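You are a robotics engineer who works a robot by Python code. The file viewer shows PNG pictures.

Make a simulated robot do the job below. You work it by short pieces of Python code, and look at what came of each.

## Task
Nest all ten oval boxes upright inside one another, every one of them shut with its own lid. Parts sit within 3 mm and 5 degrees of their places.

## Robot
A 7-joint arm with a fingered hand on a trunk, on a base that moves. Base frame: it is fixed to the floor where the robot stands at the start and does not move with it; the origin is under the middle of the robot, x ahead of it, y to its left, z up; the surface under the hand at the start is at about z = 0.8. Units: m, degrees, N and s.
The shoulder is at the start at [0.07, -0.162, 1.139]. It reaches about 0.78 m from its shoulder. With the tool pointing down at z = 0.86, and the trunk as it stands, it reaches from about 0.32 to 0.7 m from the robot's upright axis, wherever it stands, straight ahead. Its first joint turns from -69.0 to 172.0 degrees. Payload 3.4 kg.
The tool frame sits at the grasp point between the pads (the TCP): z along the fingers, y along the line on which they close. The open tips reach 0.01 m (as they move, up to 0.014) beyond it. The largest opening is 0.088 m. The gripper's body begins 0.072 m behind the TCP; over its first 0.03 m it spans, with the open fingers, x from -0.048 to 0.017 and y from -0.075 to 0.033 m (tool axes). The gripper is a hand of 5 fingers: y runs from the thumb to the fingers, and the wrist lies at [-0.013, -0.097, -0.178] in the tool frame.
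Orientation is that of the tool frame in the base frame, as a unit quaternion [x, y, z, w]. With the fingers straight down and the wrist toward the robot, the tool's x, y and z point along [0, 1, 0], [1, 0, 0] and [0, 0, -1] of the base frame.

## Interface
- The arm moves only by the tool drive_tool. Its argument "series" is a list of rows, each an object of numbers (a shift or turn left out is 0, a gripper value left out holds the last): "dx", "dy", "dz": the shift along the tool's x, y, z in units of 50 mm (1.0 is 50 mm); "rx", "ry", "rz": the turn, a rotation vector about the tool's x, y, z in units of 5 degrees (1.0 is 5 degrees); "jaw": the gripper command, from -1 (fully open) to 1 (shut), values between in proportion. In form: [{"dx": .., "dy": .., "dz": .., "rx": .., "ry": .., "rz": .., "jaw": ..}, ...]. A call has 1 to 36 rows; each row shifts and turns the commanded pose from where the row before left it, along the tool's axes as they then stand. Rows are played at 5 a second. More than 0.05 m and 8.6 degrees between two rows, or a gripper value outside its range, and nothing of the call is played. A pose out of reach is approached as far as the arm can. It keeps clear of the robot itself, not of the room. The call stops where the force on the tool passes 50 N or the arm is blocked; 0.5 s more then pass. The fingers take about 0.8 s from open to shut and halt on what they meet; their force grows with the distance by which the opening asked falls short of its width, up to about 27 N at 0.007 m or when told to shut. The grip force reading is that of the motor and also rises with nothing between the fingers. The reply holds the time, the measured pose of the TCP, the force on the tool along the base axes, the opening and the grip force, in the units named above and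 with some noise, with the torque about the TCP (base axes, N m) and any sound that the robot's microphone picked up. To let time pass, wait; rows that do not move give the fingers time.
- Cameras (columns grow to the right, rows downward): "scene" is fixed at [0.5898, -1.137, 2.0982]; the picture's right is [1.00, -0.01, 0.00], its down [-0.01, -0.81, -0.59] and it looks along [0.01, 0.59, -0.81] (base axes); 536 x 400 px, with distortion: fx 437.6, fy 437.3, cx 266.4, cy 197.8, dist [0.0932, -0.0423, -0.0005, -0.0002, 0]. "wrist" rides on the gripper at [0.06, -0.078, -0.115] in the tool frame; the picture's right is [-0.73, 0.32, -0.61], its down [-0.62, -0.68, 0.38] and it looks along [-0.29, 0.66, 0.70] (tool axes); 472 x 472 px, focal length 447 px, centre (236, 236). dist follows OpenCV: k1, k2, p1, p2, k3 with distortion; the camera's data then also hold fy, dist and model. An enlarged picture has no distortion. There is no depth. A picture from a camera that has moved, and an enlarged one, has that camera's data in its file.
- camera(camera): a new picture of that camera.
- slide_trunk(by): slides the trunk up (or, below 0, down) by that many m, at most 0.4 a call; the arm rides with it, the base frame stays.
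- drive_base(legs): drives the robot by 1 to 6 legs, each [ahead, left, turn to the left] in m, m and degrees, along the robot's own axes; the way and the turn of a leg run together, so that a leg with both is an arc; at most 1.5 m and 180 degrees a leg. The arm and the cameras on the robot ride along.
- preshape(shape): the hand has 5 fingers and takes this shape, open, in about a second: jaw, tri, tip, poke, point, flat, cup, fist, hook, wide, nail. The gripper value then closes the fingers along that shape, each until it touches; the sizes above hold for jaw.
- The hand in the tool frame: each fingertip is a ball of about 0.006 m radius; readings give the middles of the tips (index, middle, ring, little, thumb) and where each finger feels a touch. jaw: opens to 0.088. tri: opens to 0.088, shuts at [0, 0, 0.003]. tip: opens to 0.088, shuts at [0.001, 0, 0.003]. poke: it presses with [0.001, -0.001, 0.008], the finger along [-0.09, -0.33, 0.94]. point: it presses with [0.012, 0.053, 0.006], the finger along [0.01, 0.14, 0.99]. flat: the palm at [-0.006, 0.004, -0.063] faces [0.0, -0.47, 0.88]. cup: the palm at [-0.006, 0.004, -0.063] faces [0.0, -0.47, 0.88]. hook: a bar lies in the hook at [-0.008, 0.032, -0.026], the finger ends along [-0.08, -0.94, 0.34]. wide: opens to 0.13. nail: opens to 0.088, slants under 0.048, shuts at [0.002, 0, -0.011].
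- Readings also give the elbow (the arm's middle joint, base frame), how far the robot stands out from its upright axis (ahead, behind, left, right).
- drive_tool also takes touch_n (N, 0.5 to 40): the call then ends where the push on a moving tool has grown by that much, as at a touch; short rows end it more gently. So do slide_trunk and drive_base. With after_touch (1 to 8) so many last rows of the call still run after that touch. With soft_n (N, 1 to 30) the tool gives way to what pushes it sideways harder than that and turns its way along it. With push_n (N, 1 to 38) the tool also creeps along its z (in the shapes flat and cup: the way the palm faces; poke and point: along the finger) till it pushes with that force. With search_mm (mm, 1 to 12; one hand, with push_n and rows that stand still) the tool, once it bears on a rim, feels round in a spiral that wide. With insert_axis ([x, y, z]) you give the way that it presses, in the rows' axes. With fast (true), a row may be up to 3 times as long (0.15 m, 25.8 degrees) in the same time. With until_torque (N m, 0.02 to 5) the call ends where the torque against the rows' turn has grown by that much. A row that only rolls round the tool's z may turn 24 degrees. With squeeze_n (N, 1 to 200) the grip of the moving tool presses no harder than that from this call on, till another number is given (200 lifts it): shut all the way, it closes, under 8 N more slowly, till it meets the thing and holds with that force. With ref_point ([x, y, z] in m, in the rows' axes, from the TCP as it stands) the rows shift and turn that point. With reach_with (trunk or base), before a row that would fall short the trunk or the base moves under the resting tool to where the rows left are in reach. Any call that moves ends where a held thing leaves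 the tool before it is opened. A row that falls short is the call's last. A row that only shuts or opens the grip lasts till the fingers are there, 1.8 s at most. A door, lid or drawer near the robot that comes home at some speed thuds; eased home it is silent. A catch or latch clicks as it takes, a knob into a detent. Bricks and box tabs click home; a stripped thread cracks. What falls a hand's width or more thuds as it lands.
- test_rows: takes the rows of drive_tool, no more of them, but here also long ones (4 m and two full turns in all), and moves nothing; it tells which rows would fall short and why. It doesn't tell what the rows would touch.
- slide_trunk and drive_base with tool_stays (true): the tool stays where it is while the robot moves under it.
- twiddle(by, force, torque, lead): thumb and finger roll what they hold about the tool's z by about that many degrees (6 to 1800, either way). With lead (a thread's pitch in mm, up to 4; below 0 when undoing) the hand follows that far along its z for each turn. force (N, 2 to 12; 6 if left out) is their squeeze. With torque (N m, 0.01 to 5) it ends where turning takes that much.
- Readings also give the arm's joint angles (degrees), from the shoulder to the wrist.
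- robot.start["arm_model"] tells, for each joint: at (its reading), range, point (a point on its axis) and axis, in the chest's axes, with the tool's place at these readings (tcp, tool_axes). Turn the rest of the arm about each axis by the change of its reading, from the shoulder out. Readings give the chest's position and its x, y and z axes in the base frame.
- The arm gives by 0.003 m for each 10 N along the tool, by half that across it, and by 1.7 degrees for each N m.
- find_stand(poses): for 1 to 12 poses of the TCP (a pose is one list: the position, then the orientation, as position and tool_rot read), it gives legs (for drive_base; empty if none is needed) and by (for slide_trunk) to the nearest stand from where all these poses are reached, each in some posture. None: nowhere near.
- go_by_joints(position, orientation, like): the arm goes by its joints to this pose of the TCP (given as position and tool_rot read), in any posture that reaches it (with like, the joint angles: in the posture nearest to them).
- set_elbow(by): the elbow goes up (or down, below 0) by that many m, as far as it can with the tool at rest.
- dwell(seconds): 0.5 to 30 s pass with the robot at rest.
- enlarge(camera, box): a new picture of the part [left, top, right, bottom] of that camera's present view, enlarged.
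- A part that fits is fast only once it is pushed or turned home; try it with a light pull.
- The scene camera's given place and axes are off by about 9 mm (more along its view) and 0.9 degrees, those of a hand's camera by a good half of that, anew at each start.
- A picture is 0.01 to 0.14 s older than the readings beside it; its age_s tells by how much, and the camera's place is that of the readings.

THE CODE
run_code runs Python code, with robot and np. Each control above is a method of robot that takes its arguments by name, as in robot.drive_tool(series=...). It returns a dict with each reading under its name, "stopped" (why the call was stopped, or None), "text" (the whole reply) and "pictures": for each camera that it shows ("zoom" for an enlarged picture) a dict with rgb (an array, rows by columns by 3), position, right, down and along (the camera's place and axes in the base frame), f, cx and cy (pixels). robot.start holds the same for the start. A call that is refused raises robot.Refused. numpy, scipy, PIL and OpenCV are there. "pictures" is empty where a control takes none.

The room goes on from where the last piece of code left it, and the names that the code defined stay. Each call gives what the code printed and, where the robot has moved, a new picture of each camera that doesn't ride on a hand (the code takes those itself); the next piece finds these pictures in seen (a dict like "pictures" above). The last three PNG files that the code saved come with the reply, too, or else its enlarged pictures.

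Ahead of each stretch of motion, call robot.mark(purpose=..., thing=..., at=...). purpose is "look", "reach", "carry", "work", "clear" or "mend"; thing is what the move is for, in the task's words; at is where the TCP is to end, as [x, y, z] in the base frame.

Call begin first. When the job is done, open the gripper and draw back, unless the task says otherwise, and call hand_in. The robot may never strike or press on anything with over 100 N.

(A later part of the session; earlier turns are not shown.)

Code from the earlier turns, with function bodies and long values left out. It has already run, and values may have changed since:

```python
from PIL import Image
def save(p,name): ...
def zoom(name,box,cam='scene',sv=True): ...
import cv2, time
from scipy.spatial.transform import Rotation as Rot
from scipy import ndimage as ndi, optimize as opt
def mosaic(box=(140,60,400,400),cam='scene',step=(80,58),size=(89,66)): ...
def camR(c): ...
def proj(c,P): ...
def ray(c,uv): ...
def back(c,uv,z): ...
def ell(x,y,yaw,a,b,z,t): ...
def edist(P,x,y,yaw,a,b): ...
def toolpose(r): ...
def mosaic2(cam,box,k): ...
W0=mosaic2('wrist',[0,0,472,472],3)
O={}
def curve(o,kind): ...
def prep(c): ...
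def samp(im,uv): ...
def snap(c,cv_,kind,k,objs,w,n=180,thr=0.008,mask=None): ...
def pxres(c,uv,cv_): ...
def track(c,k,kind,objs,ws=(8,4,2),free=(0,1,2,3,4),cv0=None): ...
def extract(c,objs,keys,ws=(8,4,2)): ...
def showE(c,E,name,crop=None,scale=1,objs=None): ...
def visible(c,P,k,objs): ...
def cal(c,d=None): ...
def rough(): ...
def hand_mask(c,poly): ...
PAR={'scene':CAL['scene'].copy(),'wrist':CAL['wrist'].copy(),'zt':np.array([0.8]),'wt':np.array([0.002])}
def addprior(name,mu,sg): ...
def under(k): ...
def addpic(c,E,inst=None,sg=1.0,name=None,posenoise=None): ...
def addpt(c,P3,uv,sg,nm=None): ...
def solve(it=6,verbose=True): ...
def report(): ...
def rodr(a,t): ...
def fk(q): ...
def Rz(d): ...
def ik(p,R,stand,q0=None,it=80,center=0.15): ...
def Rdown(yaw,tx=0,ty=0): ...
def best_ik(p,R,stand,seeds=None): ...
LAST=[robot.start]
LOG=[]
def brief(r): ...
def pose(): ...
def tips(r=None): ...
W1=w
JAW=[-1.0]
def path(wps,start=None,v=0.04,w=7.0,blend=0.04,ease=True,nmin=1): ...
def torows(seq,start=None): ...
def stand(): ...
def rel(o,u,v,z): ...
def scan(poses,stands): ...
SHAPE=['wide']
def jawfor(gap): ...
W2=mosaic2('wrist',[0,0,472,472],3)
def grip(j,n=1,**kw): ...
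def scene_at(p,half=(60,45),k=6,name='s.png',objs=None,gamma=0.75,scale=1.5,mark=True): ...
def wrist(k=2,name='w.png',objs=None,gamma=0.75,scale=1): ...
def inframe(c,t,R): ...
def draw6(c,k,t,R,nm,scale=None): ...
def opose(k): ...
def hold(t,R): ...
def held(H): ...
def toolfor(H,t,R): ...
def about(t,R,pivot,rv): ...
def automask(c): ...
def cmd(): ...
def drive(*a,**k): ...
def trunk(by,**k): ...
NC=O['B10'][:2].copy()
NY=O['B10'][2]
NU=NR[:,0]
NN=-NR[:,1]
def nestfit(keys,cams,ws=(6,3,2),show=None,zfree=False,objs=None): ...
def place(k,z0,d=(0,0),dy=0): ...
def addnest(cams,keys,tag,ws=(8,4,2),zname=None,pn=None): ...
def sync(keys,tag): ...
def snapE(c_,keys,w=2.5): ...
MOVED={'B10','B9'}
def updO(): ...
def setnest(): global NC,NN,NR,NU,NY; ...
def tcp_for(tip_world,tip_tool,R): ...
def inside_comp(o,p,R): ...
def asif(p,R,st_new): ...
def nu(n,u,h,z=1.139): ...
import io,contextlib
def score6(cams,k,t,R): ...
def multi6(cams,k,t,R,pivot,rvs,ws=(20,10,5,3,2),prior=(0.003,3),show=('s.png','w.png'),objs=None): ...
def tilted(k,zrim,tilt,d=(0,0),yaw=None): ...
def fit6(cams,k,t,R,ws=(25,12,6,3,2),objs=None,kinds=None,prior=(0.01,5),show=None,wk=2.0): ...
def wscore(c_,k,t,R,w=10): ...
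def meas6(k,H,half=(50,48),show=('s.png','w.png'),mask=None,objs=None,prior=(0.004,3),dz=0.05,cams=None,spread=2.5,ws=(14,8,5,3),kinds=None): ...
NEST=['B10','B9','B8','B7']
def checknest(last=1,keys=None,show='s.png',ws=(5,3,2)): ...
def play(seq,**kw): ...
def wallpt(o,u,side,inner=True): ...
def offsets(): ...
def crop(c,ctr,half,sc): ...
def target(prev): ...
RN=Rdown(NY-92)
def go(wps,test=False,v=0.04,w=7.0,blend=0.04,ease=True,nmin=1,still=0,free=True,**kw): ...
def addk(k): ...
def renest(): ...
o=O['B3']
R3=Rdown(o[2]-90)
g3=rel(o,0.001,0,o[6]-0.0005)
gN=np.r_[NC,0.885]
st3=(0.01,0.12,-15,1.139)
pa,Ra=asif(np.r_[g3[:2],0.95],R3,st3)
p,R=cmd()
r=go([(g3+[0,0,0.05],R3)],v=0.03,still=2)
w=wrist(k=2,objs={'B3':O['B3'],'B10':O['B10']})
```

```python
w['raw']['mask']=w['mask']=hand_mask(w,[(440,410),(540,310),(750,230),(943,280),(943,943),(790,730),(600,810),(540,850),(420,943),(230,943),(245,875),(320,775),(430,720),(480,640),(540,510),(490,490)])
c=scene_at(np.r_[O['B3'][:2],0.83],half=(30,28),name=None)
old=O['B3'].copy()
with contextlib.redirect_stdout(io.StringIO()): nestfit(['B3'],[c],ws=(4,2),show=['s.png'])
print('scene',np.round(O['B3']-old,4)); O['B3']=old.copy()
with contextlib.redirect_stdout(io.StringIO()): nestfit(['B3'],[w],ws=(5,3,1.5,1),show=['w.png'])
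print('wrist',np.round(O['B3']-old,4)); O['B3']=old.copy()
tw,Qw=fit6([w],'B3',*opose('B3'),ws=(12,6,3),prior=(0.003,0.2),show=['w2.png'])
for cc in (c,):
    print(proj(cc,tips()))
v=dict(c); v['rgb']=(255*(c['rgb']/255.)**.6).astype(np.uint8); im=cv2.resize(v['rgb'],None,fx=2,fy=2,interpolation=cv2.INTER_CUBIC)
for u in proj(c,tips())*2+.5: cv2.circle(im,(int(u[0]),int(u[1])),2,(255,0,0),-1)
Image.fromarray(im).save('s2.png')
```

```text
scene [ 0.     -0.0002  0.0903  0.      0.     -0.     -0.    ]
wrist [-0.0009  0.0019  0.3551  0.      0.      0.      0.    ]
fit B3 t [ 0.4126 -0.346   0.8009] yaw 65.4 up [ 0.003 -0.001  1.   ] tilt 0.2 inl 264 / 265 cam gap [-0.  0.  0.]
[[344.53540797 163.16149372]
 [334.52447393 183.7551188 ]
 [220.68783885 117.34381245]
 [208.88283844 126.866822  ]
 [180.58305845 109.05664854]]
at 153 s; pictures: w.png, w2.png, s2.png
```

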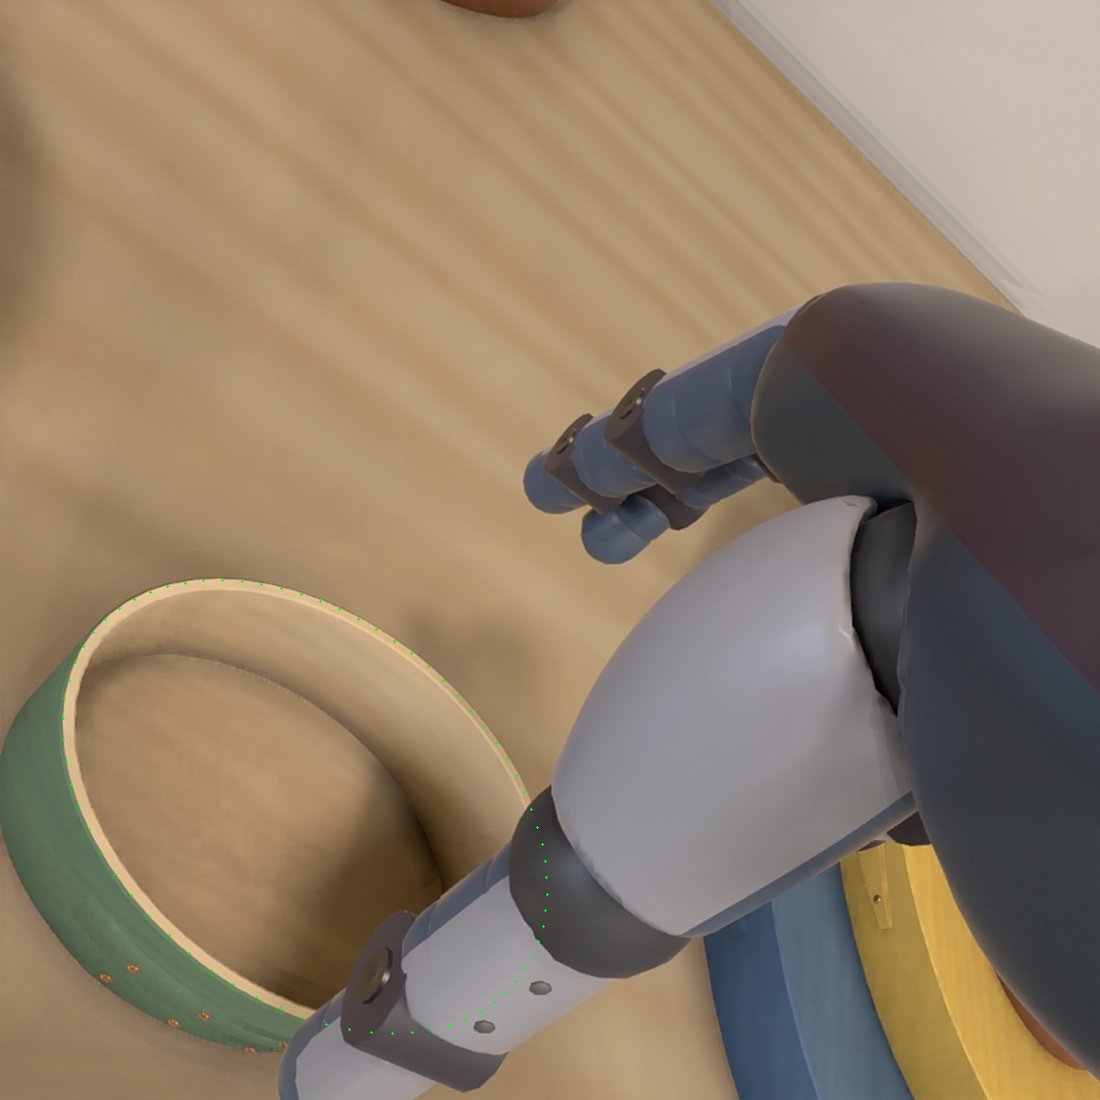

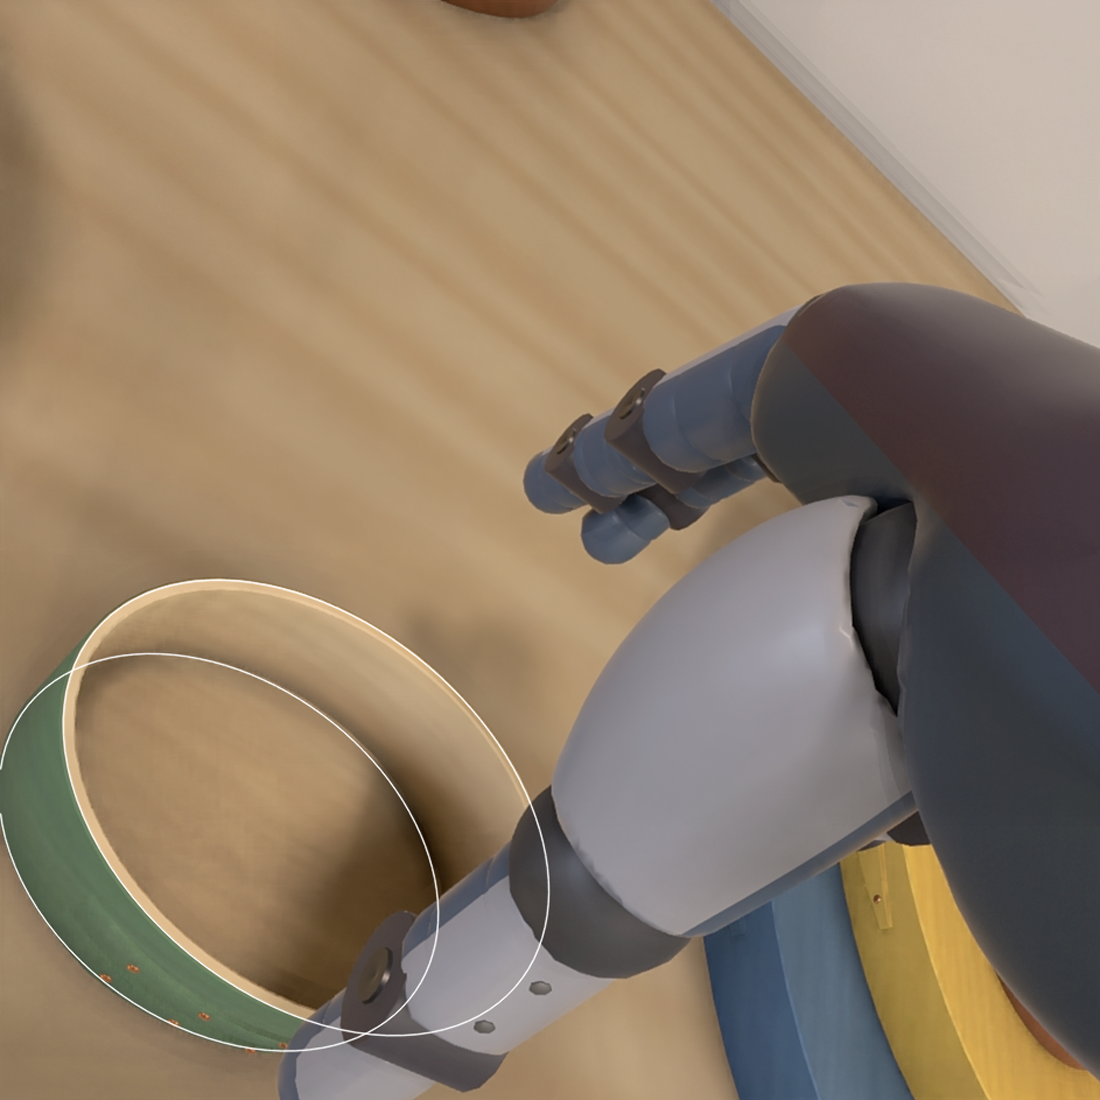

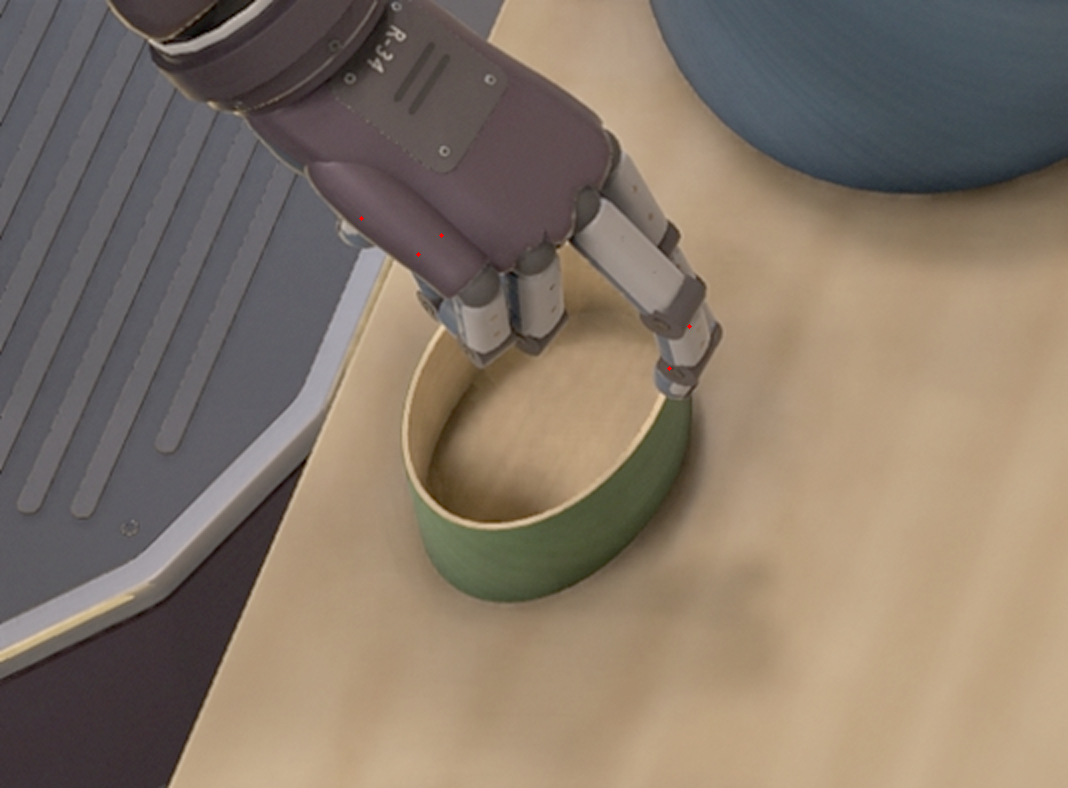

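```python
def wloc(k,w,ws=(14,8,4,2),show=None):
    """where a thing that stands still is, as the arm's readings see it"""
    t,Q=fit6([w],k,*opose(k),ws=ws,prior=(0.003,0.25),show=show); return np.r_[t[:2],O[k][2]+((np.degrees(np.arctan2(Q[1,0],Q[0,0]))-O[k][2]+90)%180-90),O[k][3:5],t[2],t[2]+PAR['s'+k][2]]
ow=wloc('B3',w); R3=Rdown(ow[2]-90); g3=rel(ow,0,0,ow[6]-0.0008); MOVED.add('B3')
r=go([(g3,R3,jawfor(0.083))],v=0.02,still=2)
r=grip(1.0,squeeze_n=6)
H=hold(np.r_[ow[:2],ow[5]],Rz(ow[2])); Ct,Yt,Zt=target('B4')
robot.mark(purpose='carry',thing='green box 3',at=np.r_[NC,0.886].tolist())
p,R=cmd(); r=go([(p+[0,0,0.025],R)],v=0.012,still=2); print(r['fingertips'])
w=wrist(name=None); OMASK=hand_mask(w,[(430,420),(540,320),(750,230),(943,280),(943,943),(790,730),(600,810),(540,850),(420,900),(270,860),(280,790),(350,760),(440,700),(480,620),(540,530),(480,530)]); w['mask']=OMASK
t3,Q3=fit6([w],'B3',*held(H),ws=(14,8,4,2),prior=(0.003,3),show=['w.png']); print(held(H)[0]); a,b,h=PAR['sB3']; print(np.round(((tips()-t3)@Q3-[0,0,h])*1000,1))
```

```text
fit B3 t [ 0.4125 -0.346   0.8009] yaw 65.4 up [ 0.004 -0.001  1.   ] tilt 0.2 inl 265 / 265 cam gap [-0.  0.  0.]
t 154.7 stop None p [0.4131, -0.3457, 0.8388] yaw -24.5 zaxis [ 0.001 -0.002 -1.   ] F [-0.9, 0.1, -0.5] T [-0.02, -0.03, -0.03] gap 0.0812 ff 0.0
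   q [95.1, 70.1, -120.3, 101.1, -130.5, 41.1, -115.6] base [0.0104, 0.1245, -14.9] chest [0.0095, 0.1226, 1.1353] {'mean force': [0.26, 0.29, -0.4], "joints allow a turn about the tool's z of": [100.0, -20.0]}
   rows 7 err mm [ 0.6  0.3 -2.4] deg [-0.1  -0.06  0.07]
t 155.9 stop None p [0.4131, -0.3457, 0.839] yaw -24.5 zaxis [ 0.001 -0.002 -1.   ] F [-0.2, -0.8, -0.1] T [0.02, 0.01, 0.0] gap 0.0683 ff 5.6
   q [95.1, 70.1, -120.3, 101.2, -130.5, 41.1, -115.6] base [0.0104, 0.1245, -14.9] chest [0.0095, 0.1226, 1.1353] {'mean force': [-0.12, 0.02, 0.19], 'touch': [[0.0072, 0.0345, 0.004], [-0.0073, 0.0363, 0.0028], None, None, [-0.0004, -0.0346, 0.0026]], "joints allow a turn about the tool's z of": [100.0, -20.0]}
   tips [[0.0074, 0.0402, 0.0039], [-0.0082, 0.0404, 0.0035], [-0.0213, -0.006, -0.0479], [-0.0293, -0.0068, -0.0545], [-0.0005, -0.0393, 0.0033]]
t 157.4 stop None p [0.414, -0.3452, 0.8655] yaw -24.5 zaxis [ 0.001 -0.002 -1.   ] F [0.1, -0.3, -0.6] T [0.01, -0.01, 0.01] gap 0.0684 ff 6.4
   q [100.8, 71.1, -122.1, 103.2, -126.5, 43.8, -118.5] base [0.0104, 0.1245, -14.9] chest [0.0096, 0.1226, 1.1348] {'mean force': [0.06, 0.2, -0.63], 'touch': [[0.0071, 0.036, 0.0036], [-0.0062, 0.0354, 0.0027], None, None, [-0.0006, -0.0351, 0.0021]], "joints allow a turn about the tool's z of": [100.0, -20.0]}
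   rows 7 err mm [1.1 0.6 0.9] deg [-0.03 -0.02  0.02]
[[0.0069, 0.0389, 0.0036], [-0.0082, 0.0404, 0.0035], [-0.0207, -0.0048, -0.0551], [-0.0305, -0.0044, -0.0587], [-0.0005, -0.0393, 0.0033]]
fit B3 t [ 0.4122 -0.3449  0.8258] yaw 65.7 up [0.009 0.003 1.   ] tilt 0.6 inl 204 / 210 cam gap [-0.  0. -0.]
[ 0.41342185 -0.34551823  0.82740826]
[[  6.9 -40.4  -4.6]
 [ -8.2 -41.9  -4.6]
 [-20.8   3.9  53.5]
 [-30.7   3.5  57.1]
 [ -0.2  37.8  -5. ]]
at 157 s; pictures: scene, w.png
```

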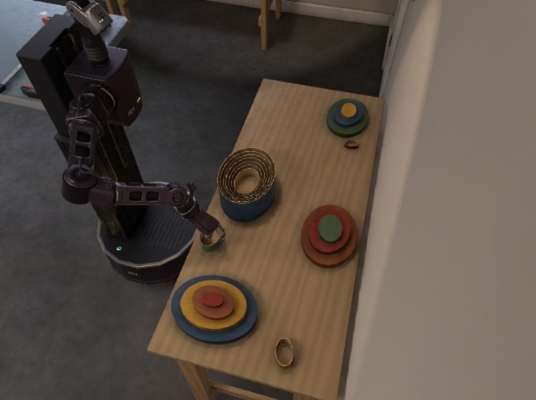

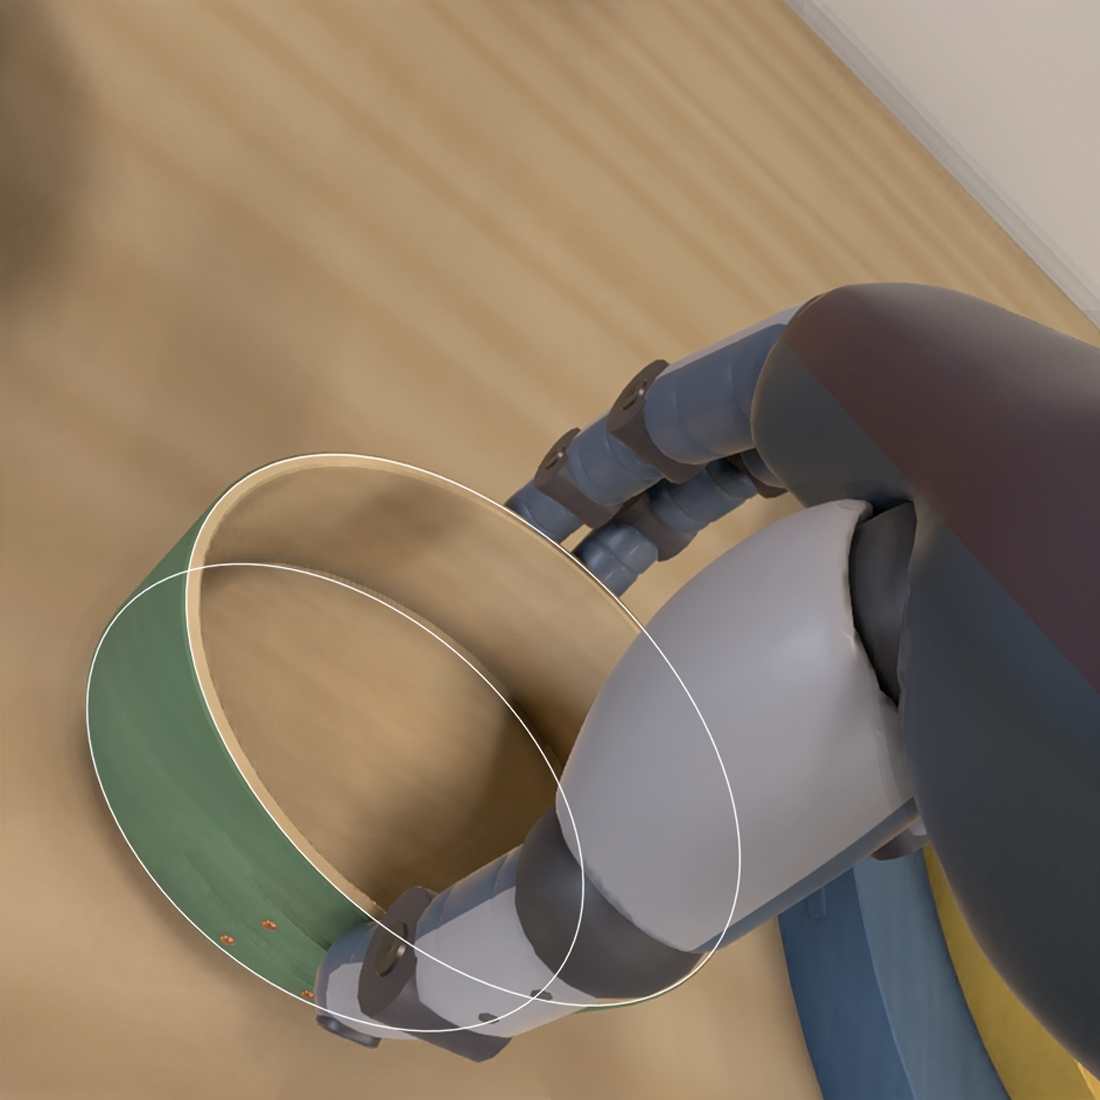

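```python
def camintool(c_,r_): p,R=toolpose(r_); raw=c_.get('raw',c_); return np.round(R.T@(raw['position']-p)*1000,2),np.round(R.T@raw['along'],4),np.round(R.T@raw['right'],4)
print(camintool(W0,robot.start)); print(camintool(W2,LOG[1])); print(camintool(w,LAST[0]))
v=dict(w); im=(255*(w['rgb']/255.)**.6).astype(np.uint8)
for P,rr in zip(tips()[[0,1,4]],(0.0055,0.0055,0.007)):
    u=proj(w,P)[0]; d=(P-w['position'])@w['along']; cv2.circle(im,(int(u[0]),int(u[1])),int(rr*w['f']/d),(255,0,0),1)
p,R=pose()
for q in LAST[0]['touch']:
    if q: u=proj(w,p+R@q)[0]; cv2.circle(im,(int(u[0]),int(u[1])),3,(0,255,0),-1)
Image.fromarray(im).save('w.png')
```

```text
(array([  60.23,  -77.6 , -115.03]), array([-0.2913,  0.6548,  0.6974]), array([-0.7249,  0.3247, -0.6076]))
(array([  59.85,  -78.42, -115.73]), array([-0.2912,  0.6579,  0.6945]), array([-0.7259,  0.321 , -0.6085]))
(array([  59.13,  -79.11, -115.5 ]), array([-0.289 ,  0.6571,  0.6961]), array([-0.7292,  0.3201, -0.6048]))
at 157 s; pictures: w.png
```

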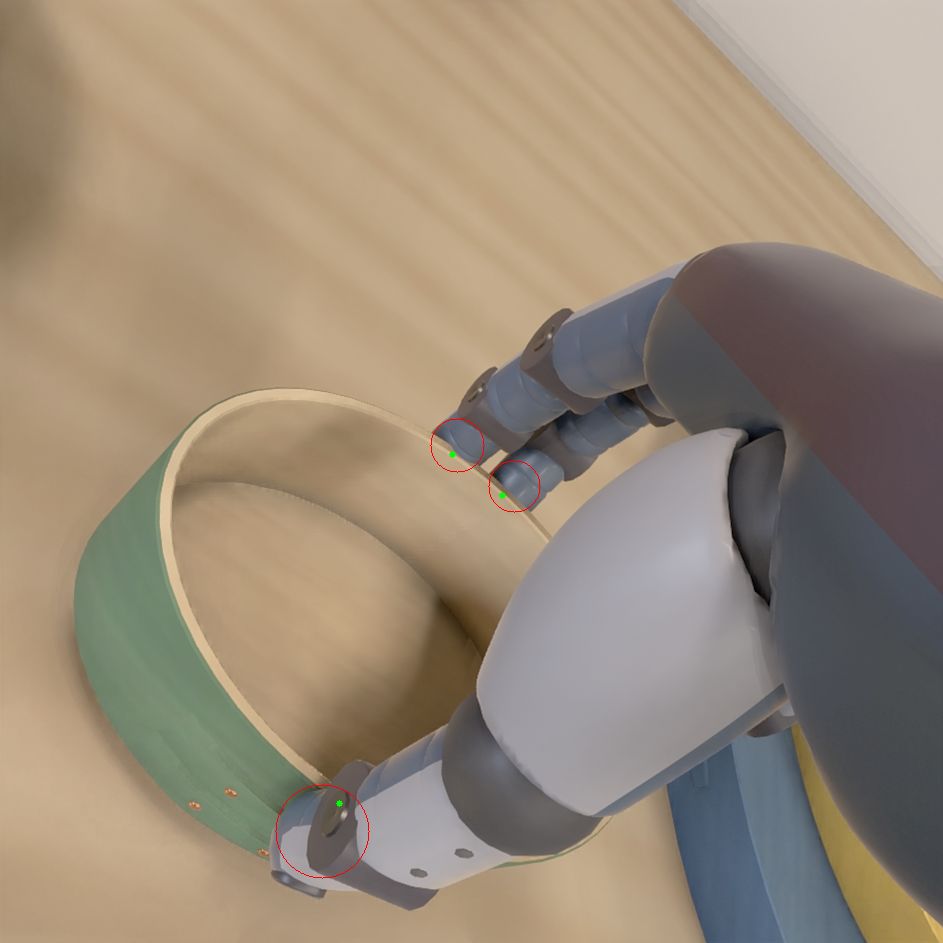

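```python
MS=[(W0,robot.start),(W1,LOG[0]),(W2,LOG[1]),(w,LAST[0])]
MR=Rot.from_matrix(np.array([camR(c_.get('raw',c_))@toolpose(r_)[1] for c_,r_ in MS])).mean().as_matrix()   # tool -> camera axes
MP=np.array([0.0599,-0.0781,-0.1152])
def pose_from(w):
    raw=w.get('raw',w); R=camR(raw).T@MR; return raw['position']-R@MP,R
def holdw(w,t,Q): p,R=pose_from(w); return R.T@(t-p),R.T@Q
H=holdw(w,t3,Q3); print(H[0])
WP=[toolfor(H,np.r_[t3[:2]*0.9+Ct*0.1,0.938],Rz(68)),toolfor(H,np.r_[Ct,0.94],Rz(Yt)),toolfor(H,np.r_[Ct,0.888],Rz(Yt))]
go(WP,test=True,v=0.035,blend=0.04); r=go(WP,v=0.035,w=4,blend=0.035,still=2)
w=wrist(k=2,name='w.png',objs={k:O[k] for k in NEST[-3:]})
```

```text
[-0.00010154 -0.00086872  0.03982066]
14 every row is in reach
t 161.3 stop None p [0.5281, -0.1312, 0.9277] yaw -15.5 zaxis [ 0.012  0.014 -1.   ] F [-0.5, -0.3, -0.4] T [0.0, 0.0, -0.01] gap 0.0661 ff 5.8
   q [101.6, 38.4, -112.8, 102.6, -122.7, 59.0, -101.4] base [0.0104, 0.1245, -14.9] chest [0.0084, 0.1232, 1.1379] {'mean force': [0.09, 0.11, -0.45], 'touch': [[0.0073, 0.0353, 0.0043], [-0.0075, 0.0352, 0.0028], None, None, [-0.0003, -0.0349, 0.0019]], "joints allow a turn about the tool's z of": [90.0, -40.0]}
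   rows 16 err mm [ 0.2 -2.2 -0.1] deg [ 0.41 -0.   -0.43]
at 161 s; pictures: scene, w.png
```

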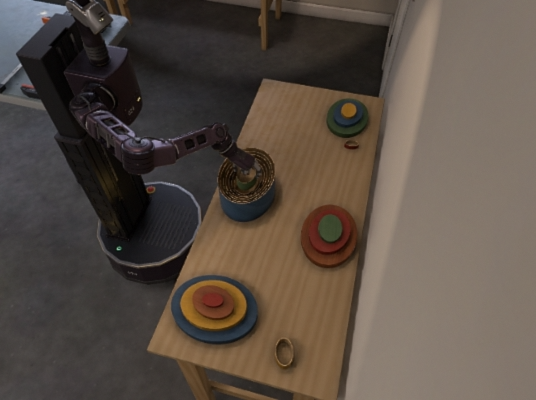

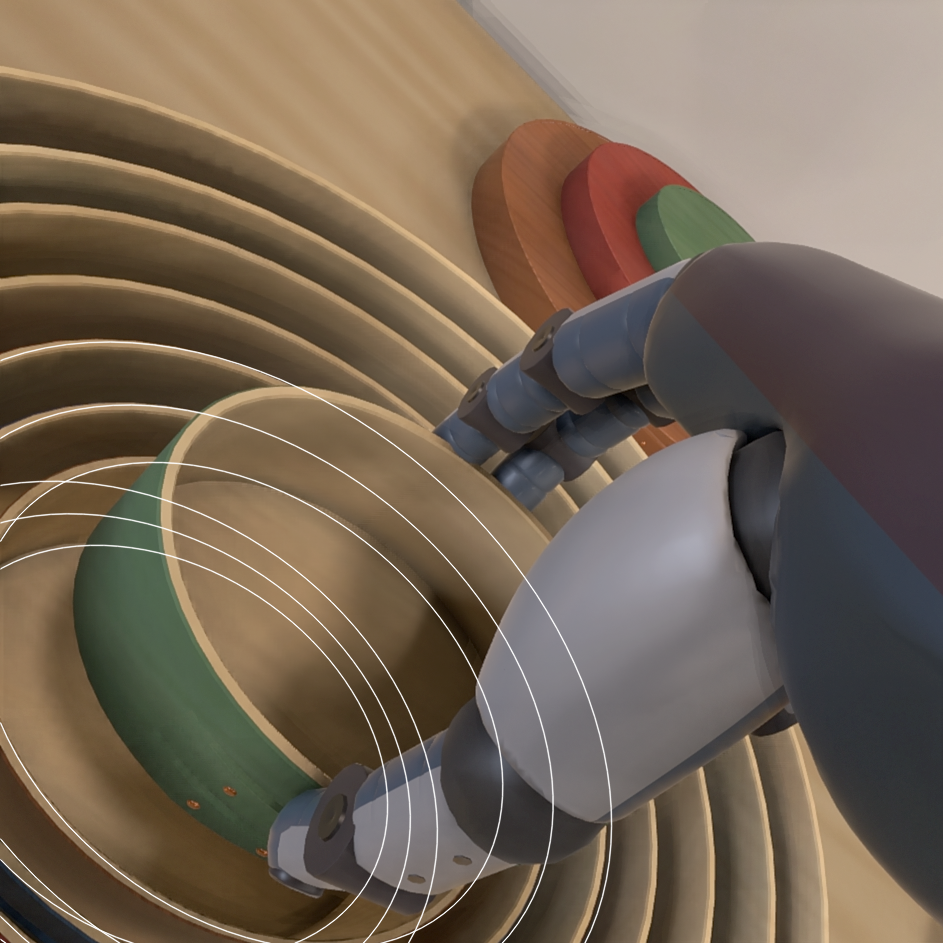

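```python
def silmask(c_,k,t,R,grow=6):
    a,b,h=PAR['s'+k]; tt=np.linspace(0,2*np.pi,72); P=np.r_[ell(0,0,0,a,b,0,tt),ell(0,0,0,a,b,h,tt)]@R.T+t
    P=P[(P-c_['position'])@c_['along']>0.01]
    m=np.zeros(c_['rgb'].shape[:2],np.uint8); cv2.fillConvexPoly(m,cv2.convexHull(np.clip(proj(c_,P),-5000,5000).astype(np.int32)),1); return cv2.dilate(m,np.ones((2*grow+1,)*2)).astype(bool)
def regnest(w,keys=None,extra=None,ws=(12,6,3),show=None):
    """move the wrist camera so that it sees the nest as the model has it"""
    keys=keys or NEST; base=dict(w); m=w.get('mask'); base['mask']=m if extra is None else (m|extra); objs={k:O[k] for k in NEST}
    def mk(p):
        o=dict(base); Q=Rot.from_rotvec(np.radians(p[:3])).as_matrix(); o['position']=base['position']+p[3:]
        for a in('right','down','along'): o[a]=Q@base[a]
        return o
    p=np.zeros(6)
    for w_ in ws:
        cc=mk(p); obs=[(k,kd,snap(cc,curve(O[k],kd),kd,k,objs,w_)) for k in keys for kd in(['ro','ri'] if k[0]=='B' else ['to'])]; obs=[x for x in obs if len(x[2])]; fs=max(w_/4,1)
        f=lambda p:np.concatenate([pxres(mk(p),uv,curve(O[k],kd))-{'ro':.5,'ri':-.5}.get(kd,0) for k,kd,uv in obs])
        def g(p): r=f(p); return np.r_[np.sign(r)*fs*np.sqrt(np.log1p((r/fs)**2))/3,p[:3]/0.15,p[3:]/0.0012]
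        p=opt.least_squares(g,p,x_scale=[.1]*3+[.001]*3).x
    r=f(p); print('reg deg',np.round(p[:3],2),'mm',np.round(p[3:]*1000,1),'inl',int((np.abs(r)<1.5).sum()),'/',len(r))
    out=mk(p); out['mask']=m; out['dp']=p[3:]; out['nmask']=base['mask']
    if show: showE(out,{(k,kd):uv for k,kd,uv in obs},show)
    return out
def toolnow(wr):
    """true tool pose from a registered wrist picture"""
    c0=cal(wr['raw']); Q=camR(wr).T@camR(c0); p,R=pose_from(wr); return wr['position']+Q@(p-c0['position']),Q@R
w['mask']=OMASK; p,R=pose_from(w); tq=(p+R@H[0],R@H[1])
wr=regnest(w,keys=NEST[:-1],extra=silmask(w,'B3',*tq),show='w2.png')
cN=scene_at(np.r_[NC,0.89],half=(40,40),name=None); wn=dict(wr,mask=wr['nmask'])
nestfit(['B5','B4'],[wn,cN],ws=(4,2,1),objs=NEST,show=['w.png','s.png'])
p,R=toolnow(wr); t3,Q3=fit6([wr],'B3',p+R@H[0],R@H[1],ws=(8,4,2),prior=(0.003,3)); print(p,pose()[0],(t3[:2]-NC)@NU[:2],(t3[:2]-NC)@NN[:2])
```

```text
reg deg [ 0.02  0.04 -0.06] mm [ 1.1 -1.9 -0.5] inl 411 / 483
B5 along 0.5 far -1.6 mm yaw -1.3 ztop 0.8820 inl 296 / 297
B4 along 0.1 far -0.7 mm yaw -2.2 ztop 0.8759 inl 279 / 291
fit B3 t [ 0.528  -0.1322  0.8887] yaw 73.4 up [0.014 0.008 1.   ] tilt 0.9 inl 163 / 207 cam gap [-0. -0.  0.]
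[ 0.52960832 -0.13273002  0.92664588] [ 0.5281 -0.1312  0.9277] -0.003517985356572646 0.0007148181108945636
at 161 s; pictures: w2.png, w.png, s.png
```

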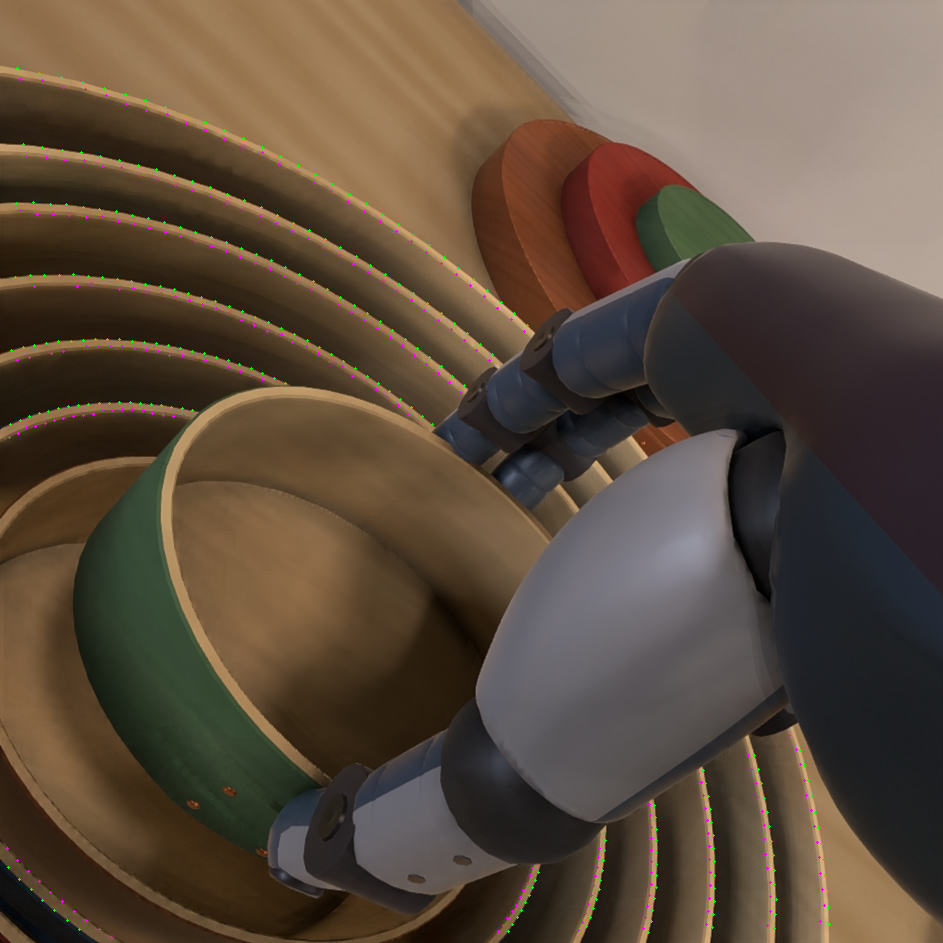

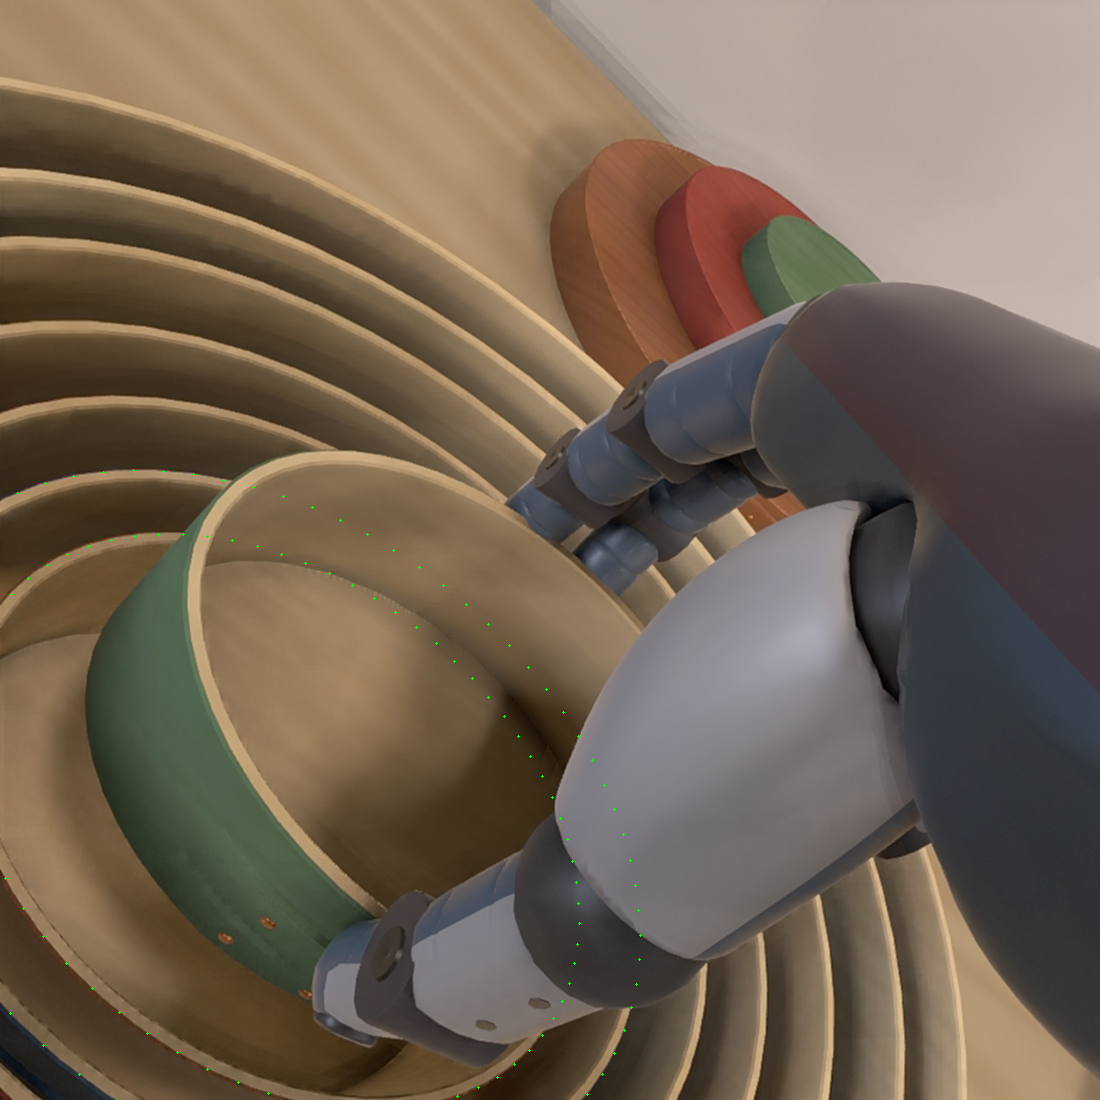

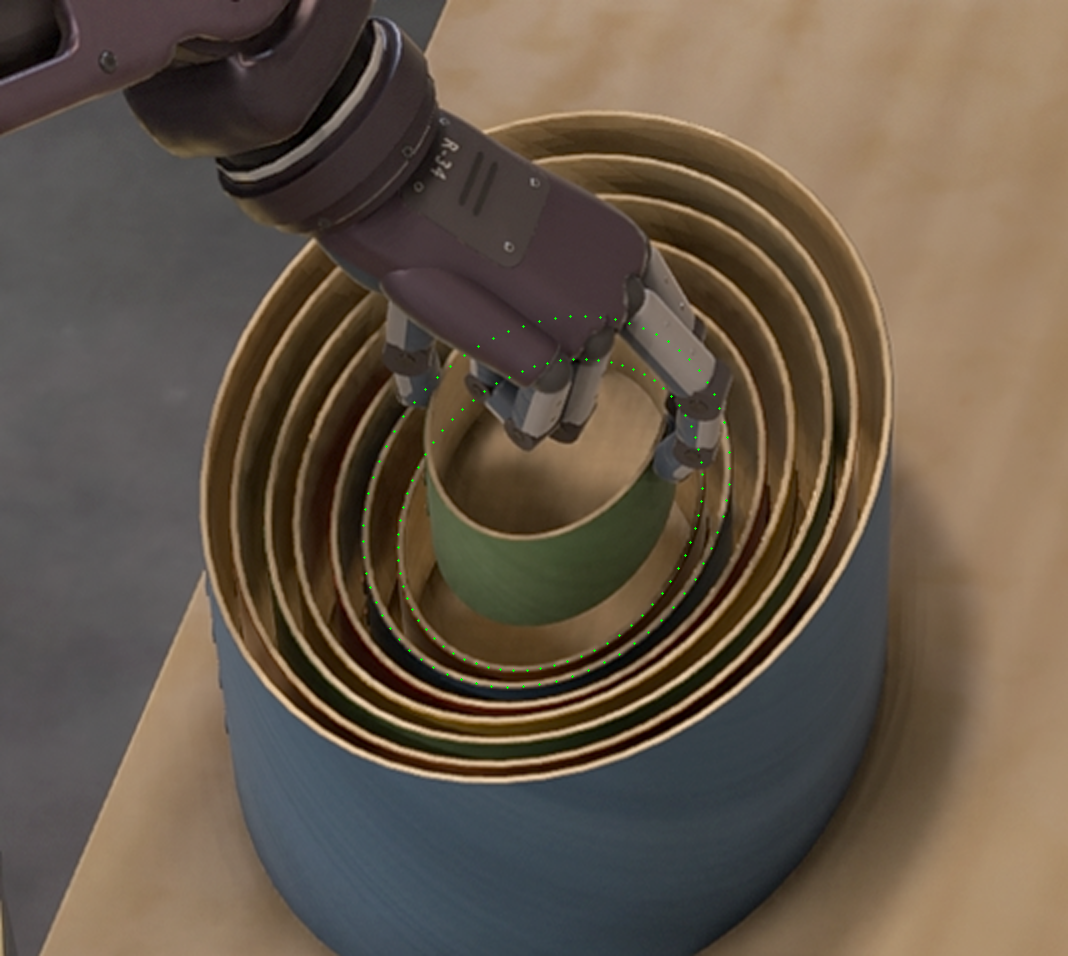

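```python
for k in O: print(k,np.round(O[k],4))
for k in PAR:
    if k[0]=='s': print(k,np.round(PAR[k],4))
print(NC,NY,Ct,Yt,Zt); print(H); print(cmd()); print(pose()); print(LAST[0]['text'])
```

```text
B10 [ 0.5282 -0.1286 75.9219  0.1309  0.0995  0.8     0.9141]
B9 [ 0.5272 -0.1296 75.6461  0.1194  0.0903  0.8041  0.9075]
B8 [ 0.5283 -0.1286 72.734   0.1078  0.081   0.8082  0.9012]
B7 [ 5.26500e-01 -1.27800e-01  7.30782e+01  9.64000e-02  7.19000e-02
  8.12300e-01  8.94900e-01]
B6 [ 5.27600e-01 -1.29000e-01  7.36076e+01  8.48000e-02  6.26000e-02
  8.16400e-01  8.88700e-01]
B5 [ 5.26700e-01 -1.27800e-01  7.46735e+01  7.33000e-02  5.32000e-02
  8.20500e-01  8.82000e-01]
B4 [ 5.27500e-01 -1.28400e-01  7.38167e+01  6.18000e-02  4.41000e-02
  8.24600e-01  8.75900e-01]
B3 [ 4.13900e-01 -3.48200e-01  6.52871e+01  5.01000e-02  3.48000e-02
  8.00000e-01  8.41100e-01]
B2 [ 6.46500e-01 -7.23700e-01  9.06145e+01  3.89000e-02  2.57000e-02
  8.00000e-01  8.31600e-01]
L10 [ 4.359000e-01 -5.850000e-01  1.643828e+02  1.351000e-01  1.039000e-01
  8.000000e-01  8.250000e-01]
L7 [ 4.358000e-01 -5.849000e-01  1.691517e+02  1.008000e-01  7.620000e-02
  8.250000e-01  8.464000e-01]
L4 [ 4.355000e-01 -5.846000e-01  1.549996e+02  6.610000e-02  4.830000e-02
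  8.464000e-01  8.626000e-01]
L1 [ 4.355000e-01 -5.842000e-01  1.708939e+02  3.160000e-02  2.070000e-02
  8.626000e-01  8.736000e-01]
L9 [ 0.8139 -0.3212 74.5793  0.1235  0.0947  0.8     0.8242]
L6 [ 0.8139 -0.3213 65.8257  0.0889  0.0669  0.8242  0.8444]
L3 [ 8.14000e-01 -3.20800e-01  8.20126e+01  5.46000e-02  3.94000e-02
  8.44400e-01  8.58800e-01]
L8 [ 0.9451  0.2695 71.1001  0.1123  0.0855  0.8     0.8223]
L5 [9.45200e-01 2.69600e-01 6.19852e+01 7.77000e-02 5.77000e-02 8.22300e-01
 8.40500e-01]
L2 [9.45500e-01 2.69500e-01 7.77308e+01 4.33000e-02 3.01000e-02 8.40500e-01
 8.53900e-01]
B1 [9.44500e-01 1.11200e-01 1.73483e+02 2.74000e-02 1.65000e-02 8.00000e-01
 8.19400e-01]
scene [-0.7477  0.2296  0.1948  0.0057 -0.0078 -0.0031]
sB10 [0.1309 0.0995 0.1141]
sB9 [0.1194 0.0903 0.1034]
sB8 [0.1078 0.081  0.0929]
sB7 [0.0964 0.0719 0.0826]
sB6 [0.0848 0.0626 0.0723]
sB5 [0.0733 0.0532 0.0615]
sB4 [0.0618 0.0441 0.0513]
sB3 [0.0501 0.0348 0.0411]
sB2 [0.0389 0.0257 0.0316]
sL10 [0.1351 0.1039 0.025 ]
sL7 [0.1008 0.0762 0.0214]
sL4 [0.0661 0.0483 0.0162]
sL1 [0.0316 0.0207 0.011 ]
sL9 [0.1235 0.0947 0.0241]
sL6 [0.0889 0.0669 0.0203]
sL3 [0.0546 0.0394 0.0144]
sL8 [0.1123 0.0855 0.0223]
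sL5 [0.0777 0.0577 0.0182]
sL2 [0.0433 0.0301 0.0134]
sB1 [0.0274 0.0165 0.0193]
[ 0.52813576 -0.12864115] 75.99317362125703 [ 0.52752195 -0.12862383] 75.24108917061267 0.8287123645835868
(array([-0.00010154, -0.00086872,  0.03982066]), array([[ 0.99993369, -0.00587748,  0.00990273],
       [-0.00597173, -0.99993689,  0.0095157 ],
       [ 0.00984618, -0.00957421, -0.99990569]]))
(array([ 0.52803648, -0.13044194,  0.92774416]), array([[ 0.26508021,  0.96415349,  0.01185474],
       [ 0.96411948, -0.26521385,  0.01162959],
       [ 0.01435675,  0.00834661, -0.9998621 ]]))
(array([ 0.5281, -0.1312,  0.9277]), array([[ 0.26758732,  0.96345999,  0.01191126],
       [ 0.96338797, -0.26774136,  0.01407786],
       [ 0.01675259,  0.00770811, -0.99982995]]))
time_s: 161.3
position: [0.5281, -0.1312, 0.9277]
tool_rot: [0.796, 0.605, 0.009, -0.002]
wrist_force: [-0.5, -0.3, -0.4]
mean force: [0.09, 0.11, -0.45]
torque: [0.0, 0.0, -0.01]
finger_gap: 0.0661
finger_force: 5.8
shape: tri
fingertips: [[0.0069, 0.0389, 0.0036], [-0.0082, 0.0404, 0.0035], [-0.0212, -0.004, -0.0546], [-0.0313, -0.0056, -0.0599], [0.0005, -0.0393, 0.0019]]
touch: [[0.0073, 0.0353, 0.0043], [-0.0075, 0.0352, 0.0028], -, -, [-0.0003, -0.0349, 0.0019]]
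joint angles: [101.6, 38.4, -112.8, 102.6, -122.7, 59.0, -101.4]
elbow: [0.235, -0.2806, 1.1785]
joints allow a turn about the tool's z of: [90.0, -40.0]
trunk travel left (down, up): [-0.622, 0.318]
robot x, y, heading: [0.0104, 0.1245, -14.9]
stands out: [0.63, 0.261, 0.261, 0.407]
chest position: [0.0084, 0.1232, 1.1379]
chest axes: [[0.966, -0.2586, -0.001], [0.2586, 0.966, 0.0015], [0.0006, -0.0018, 1.0]]
at 161 s; pictures: none, as the robot has not moved
```

```python
print(t3,Q3[:,2],np.degrees(np.arctan2(Q3[1,0],Q3[0,0])))
yaw3=np.degrees(np.arctan2(Q3[1,0],Q3[0,0]))
Rt=Rz(Yt if abs((Yt-yaw3+180)%360-180)<90 else Yt+180)
dR=Rt@Q3.T
pc,Rc=cmd(); pm,Rm=pose()
tgt=np.r_[Ct,0.8887-(0.9277-0.8885)]
newR=dR@Rc
newp=pc+(tgt-t3)+ (Rc@H[0]-newR@H[0])
print(newp,np.degrees(Rot.from_matrix(dR).as_rotvec()))
robot.mark(purpose='carry',thing='green box 3',at=[float(x) for x in newp])
mid=newp.copy(); mid[2]=0.918
r=go([(mid,newR),(newp,newR)],v=0.015,still=2,blend=0.01)
w=wrist(name=None); w['mask']=OMASK
t,Q=held(H)
wr=regnest(w,extra=silmask(w,'B3',t,Q),show='w0.png')
c=scene_at(np.r_[NC,0.88],half=(40,40),name='s.png')
```

```text
[ 0.52797784 -0.13222755  0.88870139] [0.01440759 0.00763296 0.99986707] 73.36080787418449
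[ 0.5270365  -0.12714768  0.88853858] [ 0.45088983 -0.81826542  1.88404749]
t 163.2 stop None p [0.526, -0.1289, 0.8894] yaw -13.8 zaxis [ 0.022  0.017 -1.   ] F [-0.4, -0.6, 0.0] T [-0.01, 0.01, 0.01] gap 0.0661 ff 6.2
   q [97.9, 37.8, -115.2, 102.3, -128.5, 55.2, -98.3] base [0.0104, 0.1245, -14.9] chest [0.0077, 0.1235, 1.1345] {'mean force': [-0.24, -0.08, -0.25], 'touch': [[0.007, 0.0354, 0.004], [-0.0072, 0.0356, 0.0023], None, None, [0.0004, -0.0345, 0.0027]], "joints allow a turn about the tool's z of": [90.0, -30.0]}
   rows 7 err mm [-1.  -1.8  0.9] deg [-0.16  0.21 -0.32]
reg deg [ 0.08  0.08 -0.04] mm [ 0.6 -1.1  0.4] inl 568 / 717
at 163 s; pictures: scene, w0.png, s.png
```

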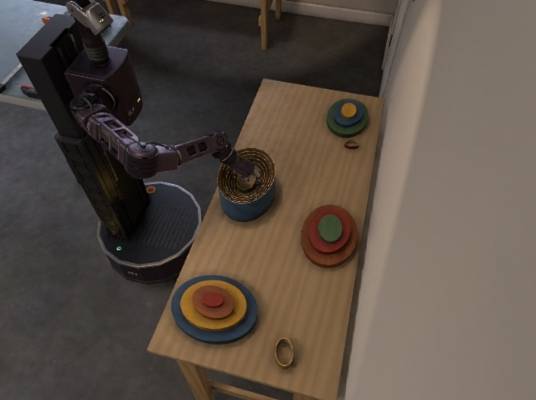

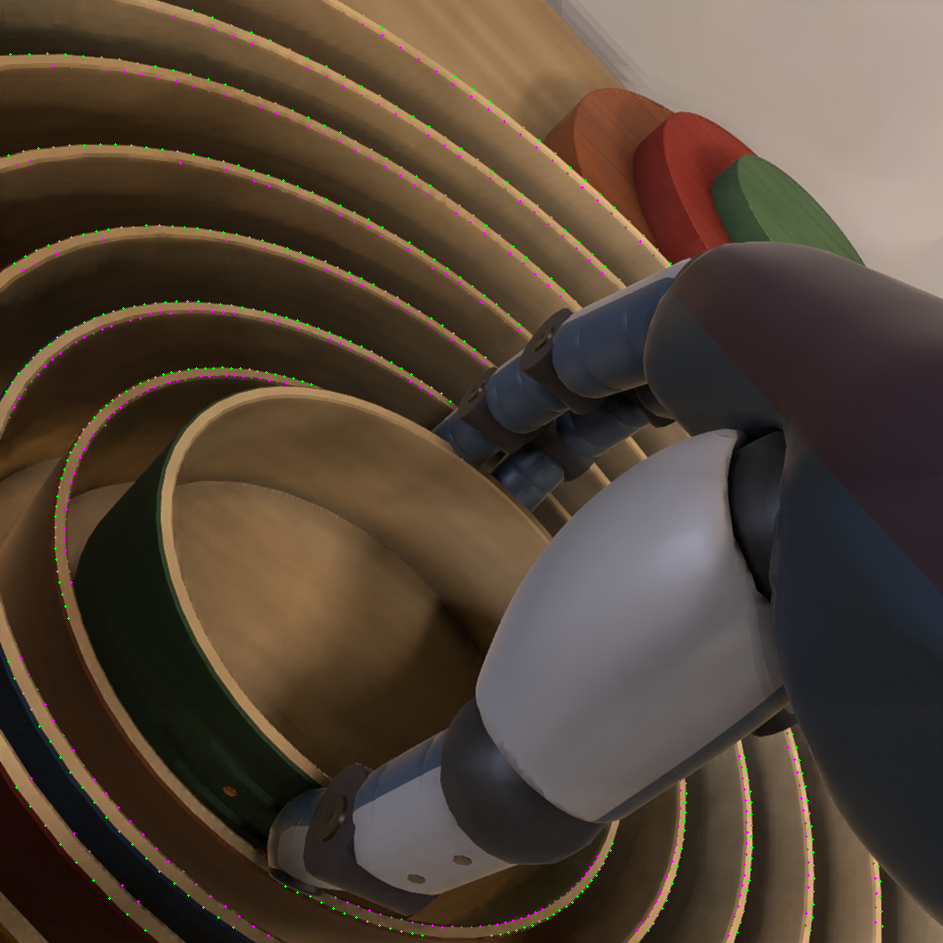

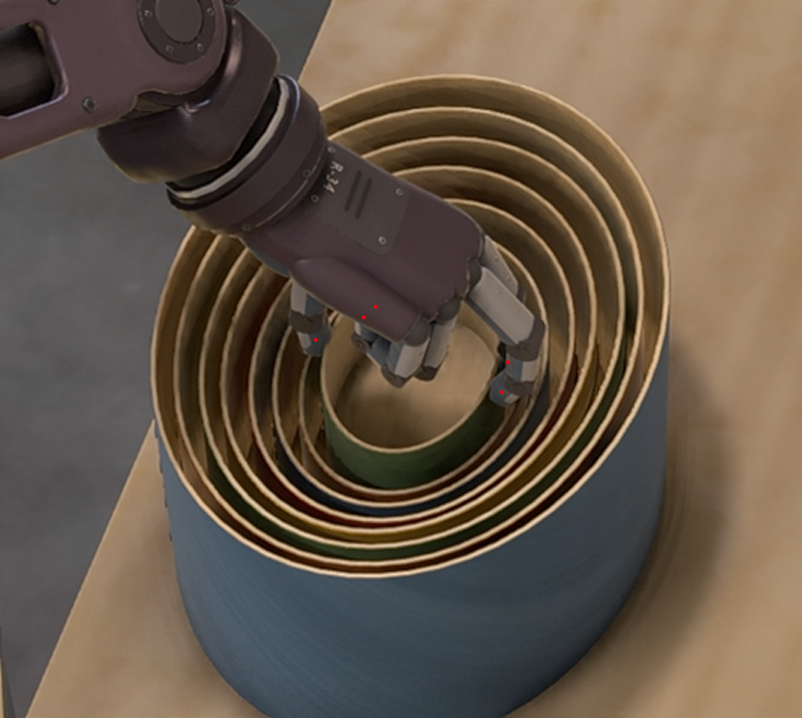

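```python
pt,Rt_=toolnow(wr); print(pt,Rt_[:,2])
t0,Q0=pt+Rt_@H[0],Rt_@H[1]
wr['mask']=OMASK
t3,Q3=fit6([wr],'B3',t0,Q0,ws=(8,5,3,2),prior=(0.002,1.5),kinds=['ro','ri'],show=['w.png'])
t3b,Q3b=fit6([c,wr],'B3',t3,Q3,ws=(4,3,2),prior=(0.002,1.5),kinds=['ro','ri'],show=['s.png','w.png'])
for t,Q in((t0,Q0),(t3,Q3),(t3b,Q3b)):
    top=t+Q[:,2]*0.0411
    print(np.round([(t[:2]-Ct)@NU[:2]*1e3,(t[:2]-Ct)@NN[:2]*1e3,(top[:2]-Ct)@NU[:2]*1e3,(top[:2]-Ct)@NN[:2]*1e3],1),t[2],np.degrees(np.arctan2(Q[1,0],Q[0,0]))%180)
```

```text
[ 0.52769245 -0.1293514   0.88798533] [ 0.01960003  0.01658203 -0.99967038]
fit B3 t [ 0.5263 -0.1286  0.8502] yaw 76.0 up [0.006 0.001 1.   ] tilt 0.3 inl 145 / 177 cam gap [-0. -0.  0.]
fit B3 t [ 0.5271 -0.1288  0.8485] yaw 76.4 up [ 0.002 -0.01   1.   ] tilt 0.6 inl 304 / 361 cam gap [0.1 0.4 0.3]
[ 0.1  0.1 -0.4 -0.2] 0.8481625648139823 76.60925150241027
[-0.3 -1.2 -0.2 -1. ] 0.8502495027180749 75.95779069149877
[-0.3 -0.4 -0.7 -0.2] 0.8484805864070712 76.44457556108033
at 163 s; pictures: s.png, w.png
```

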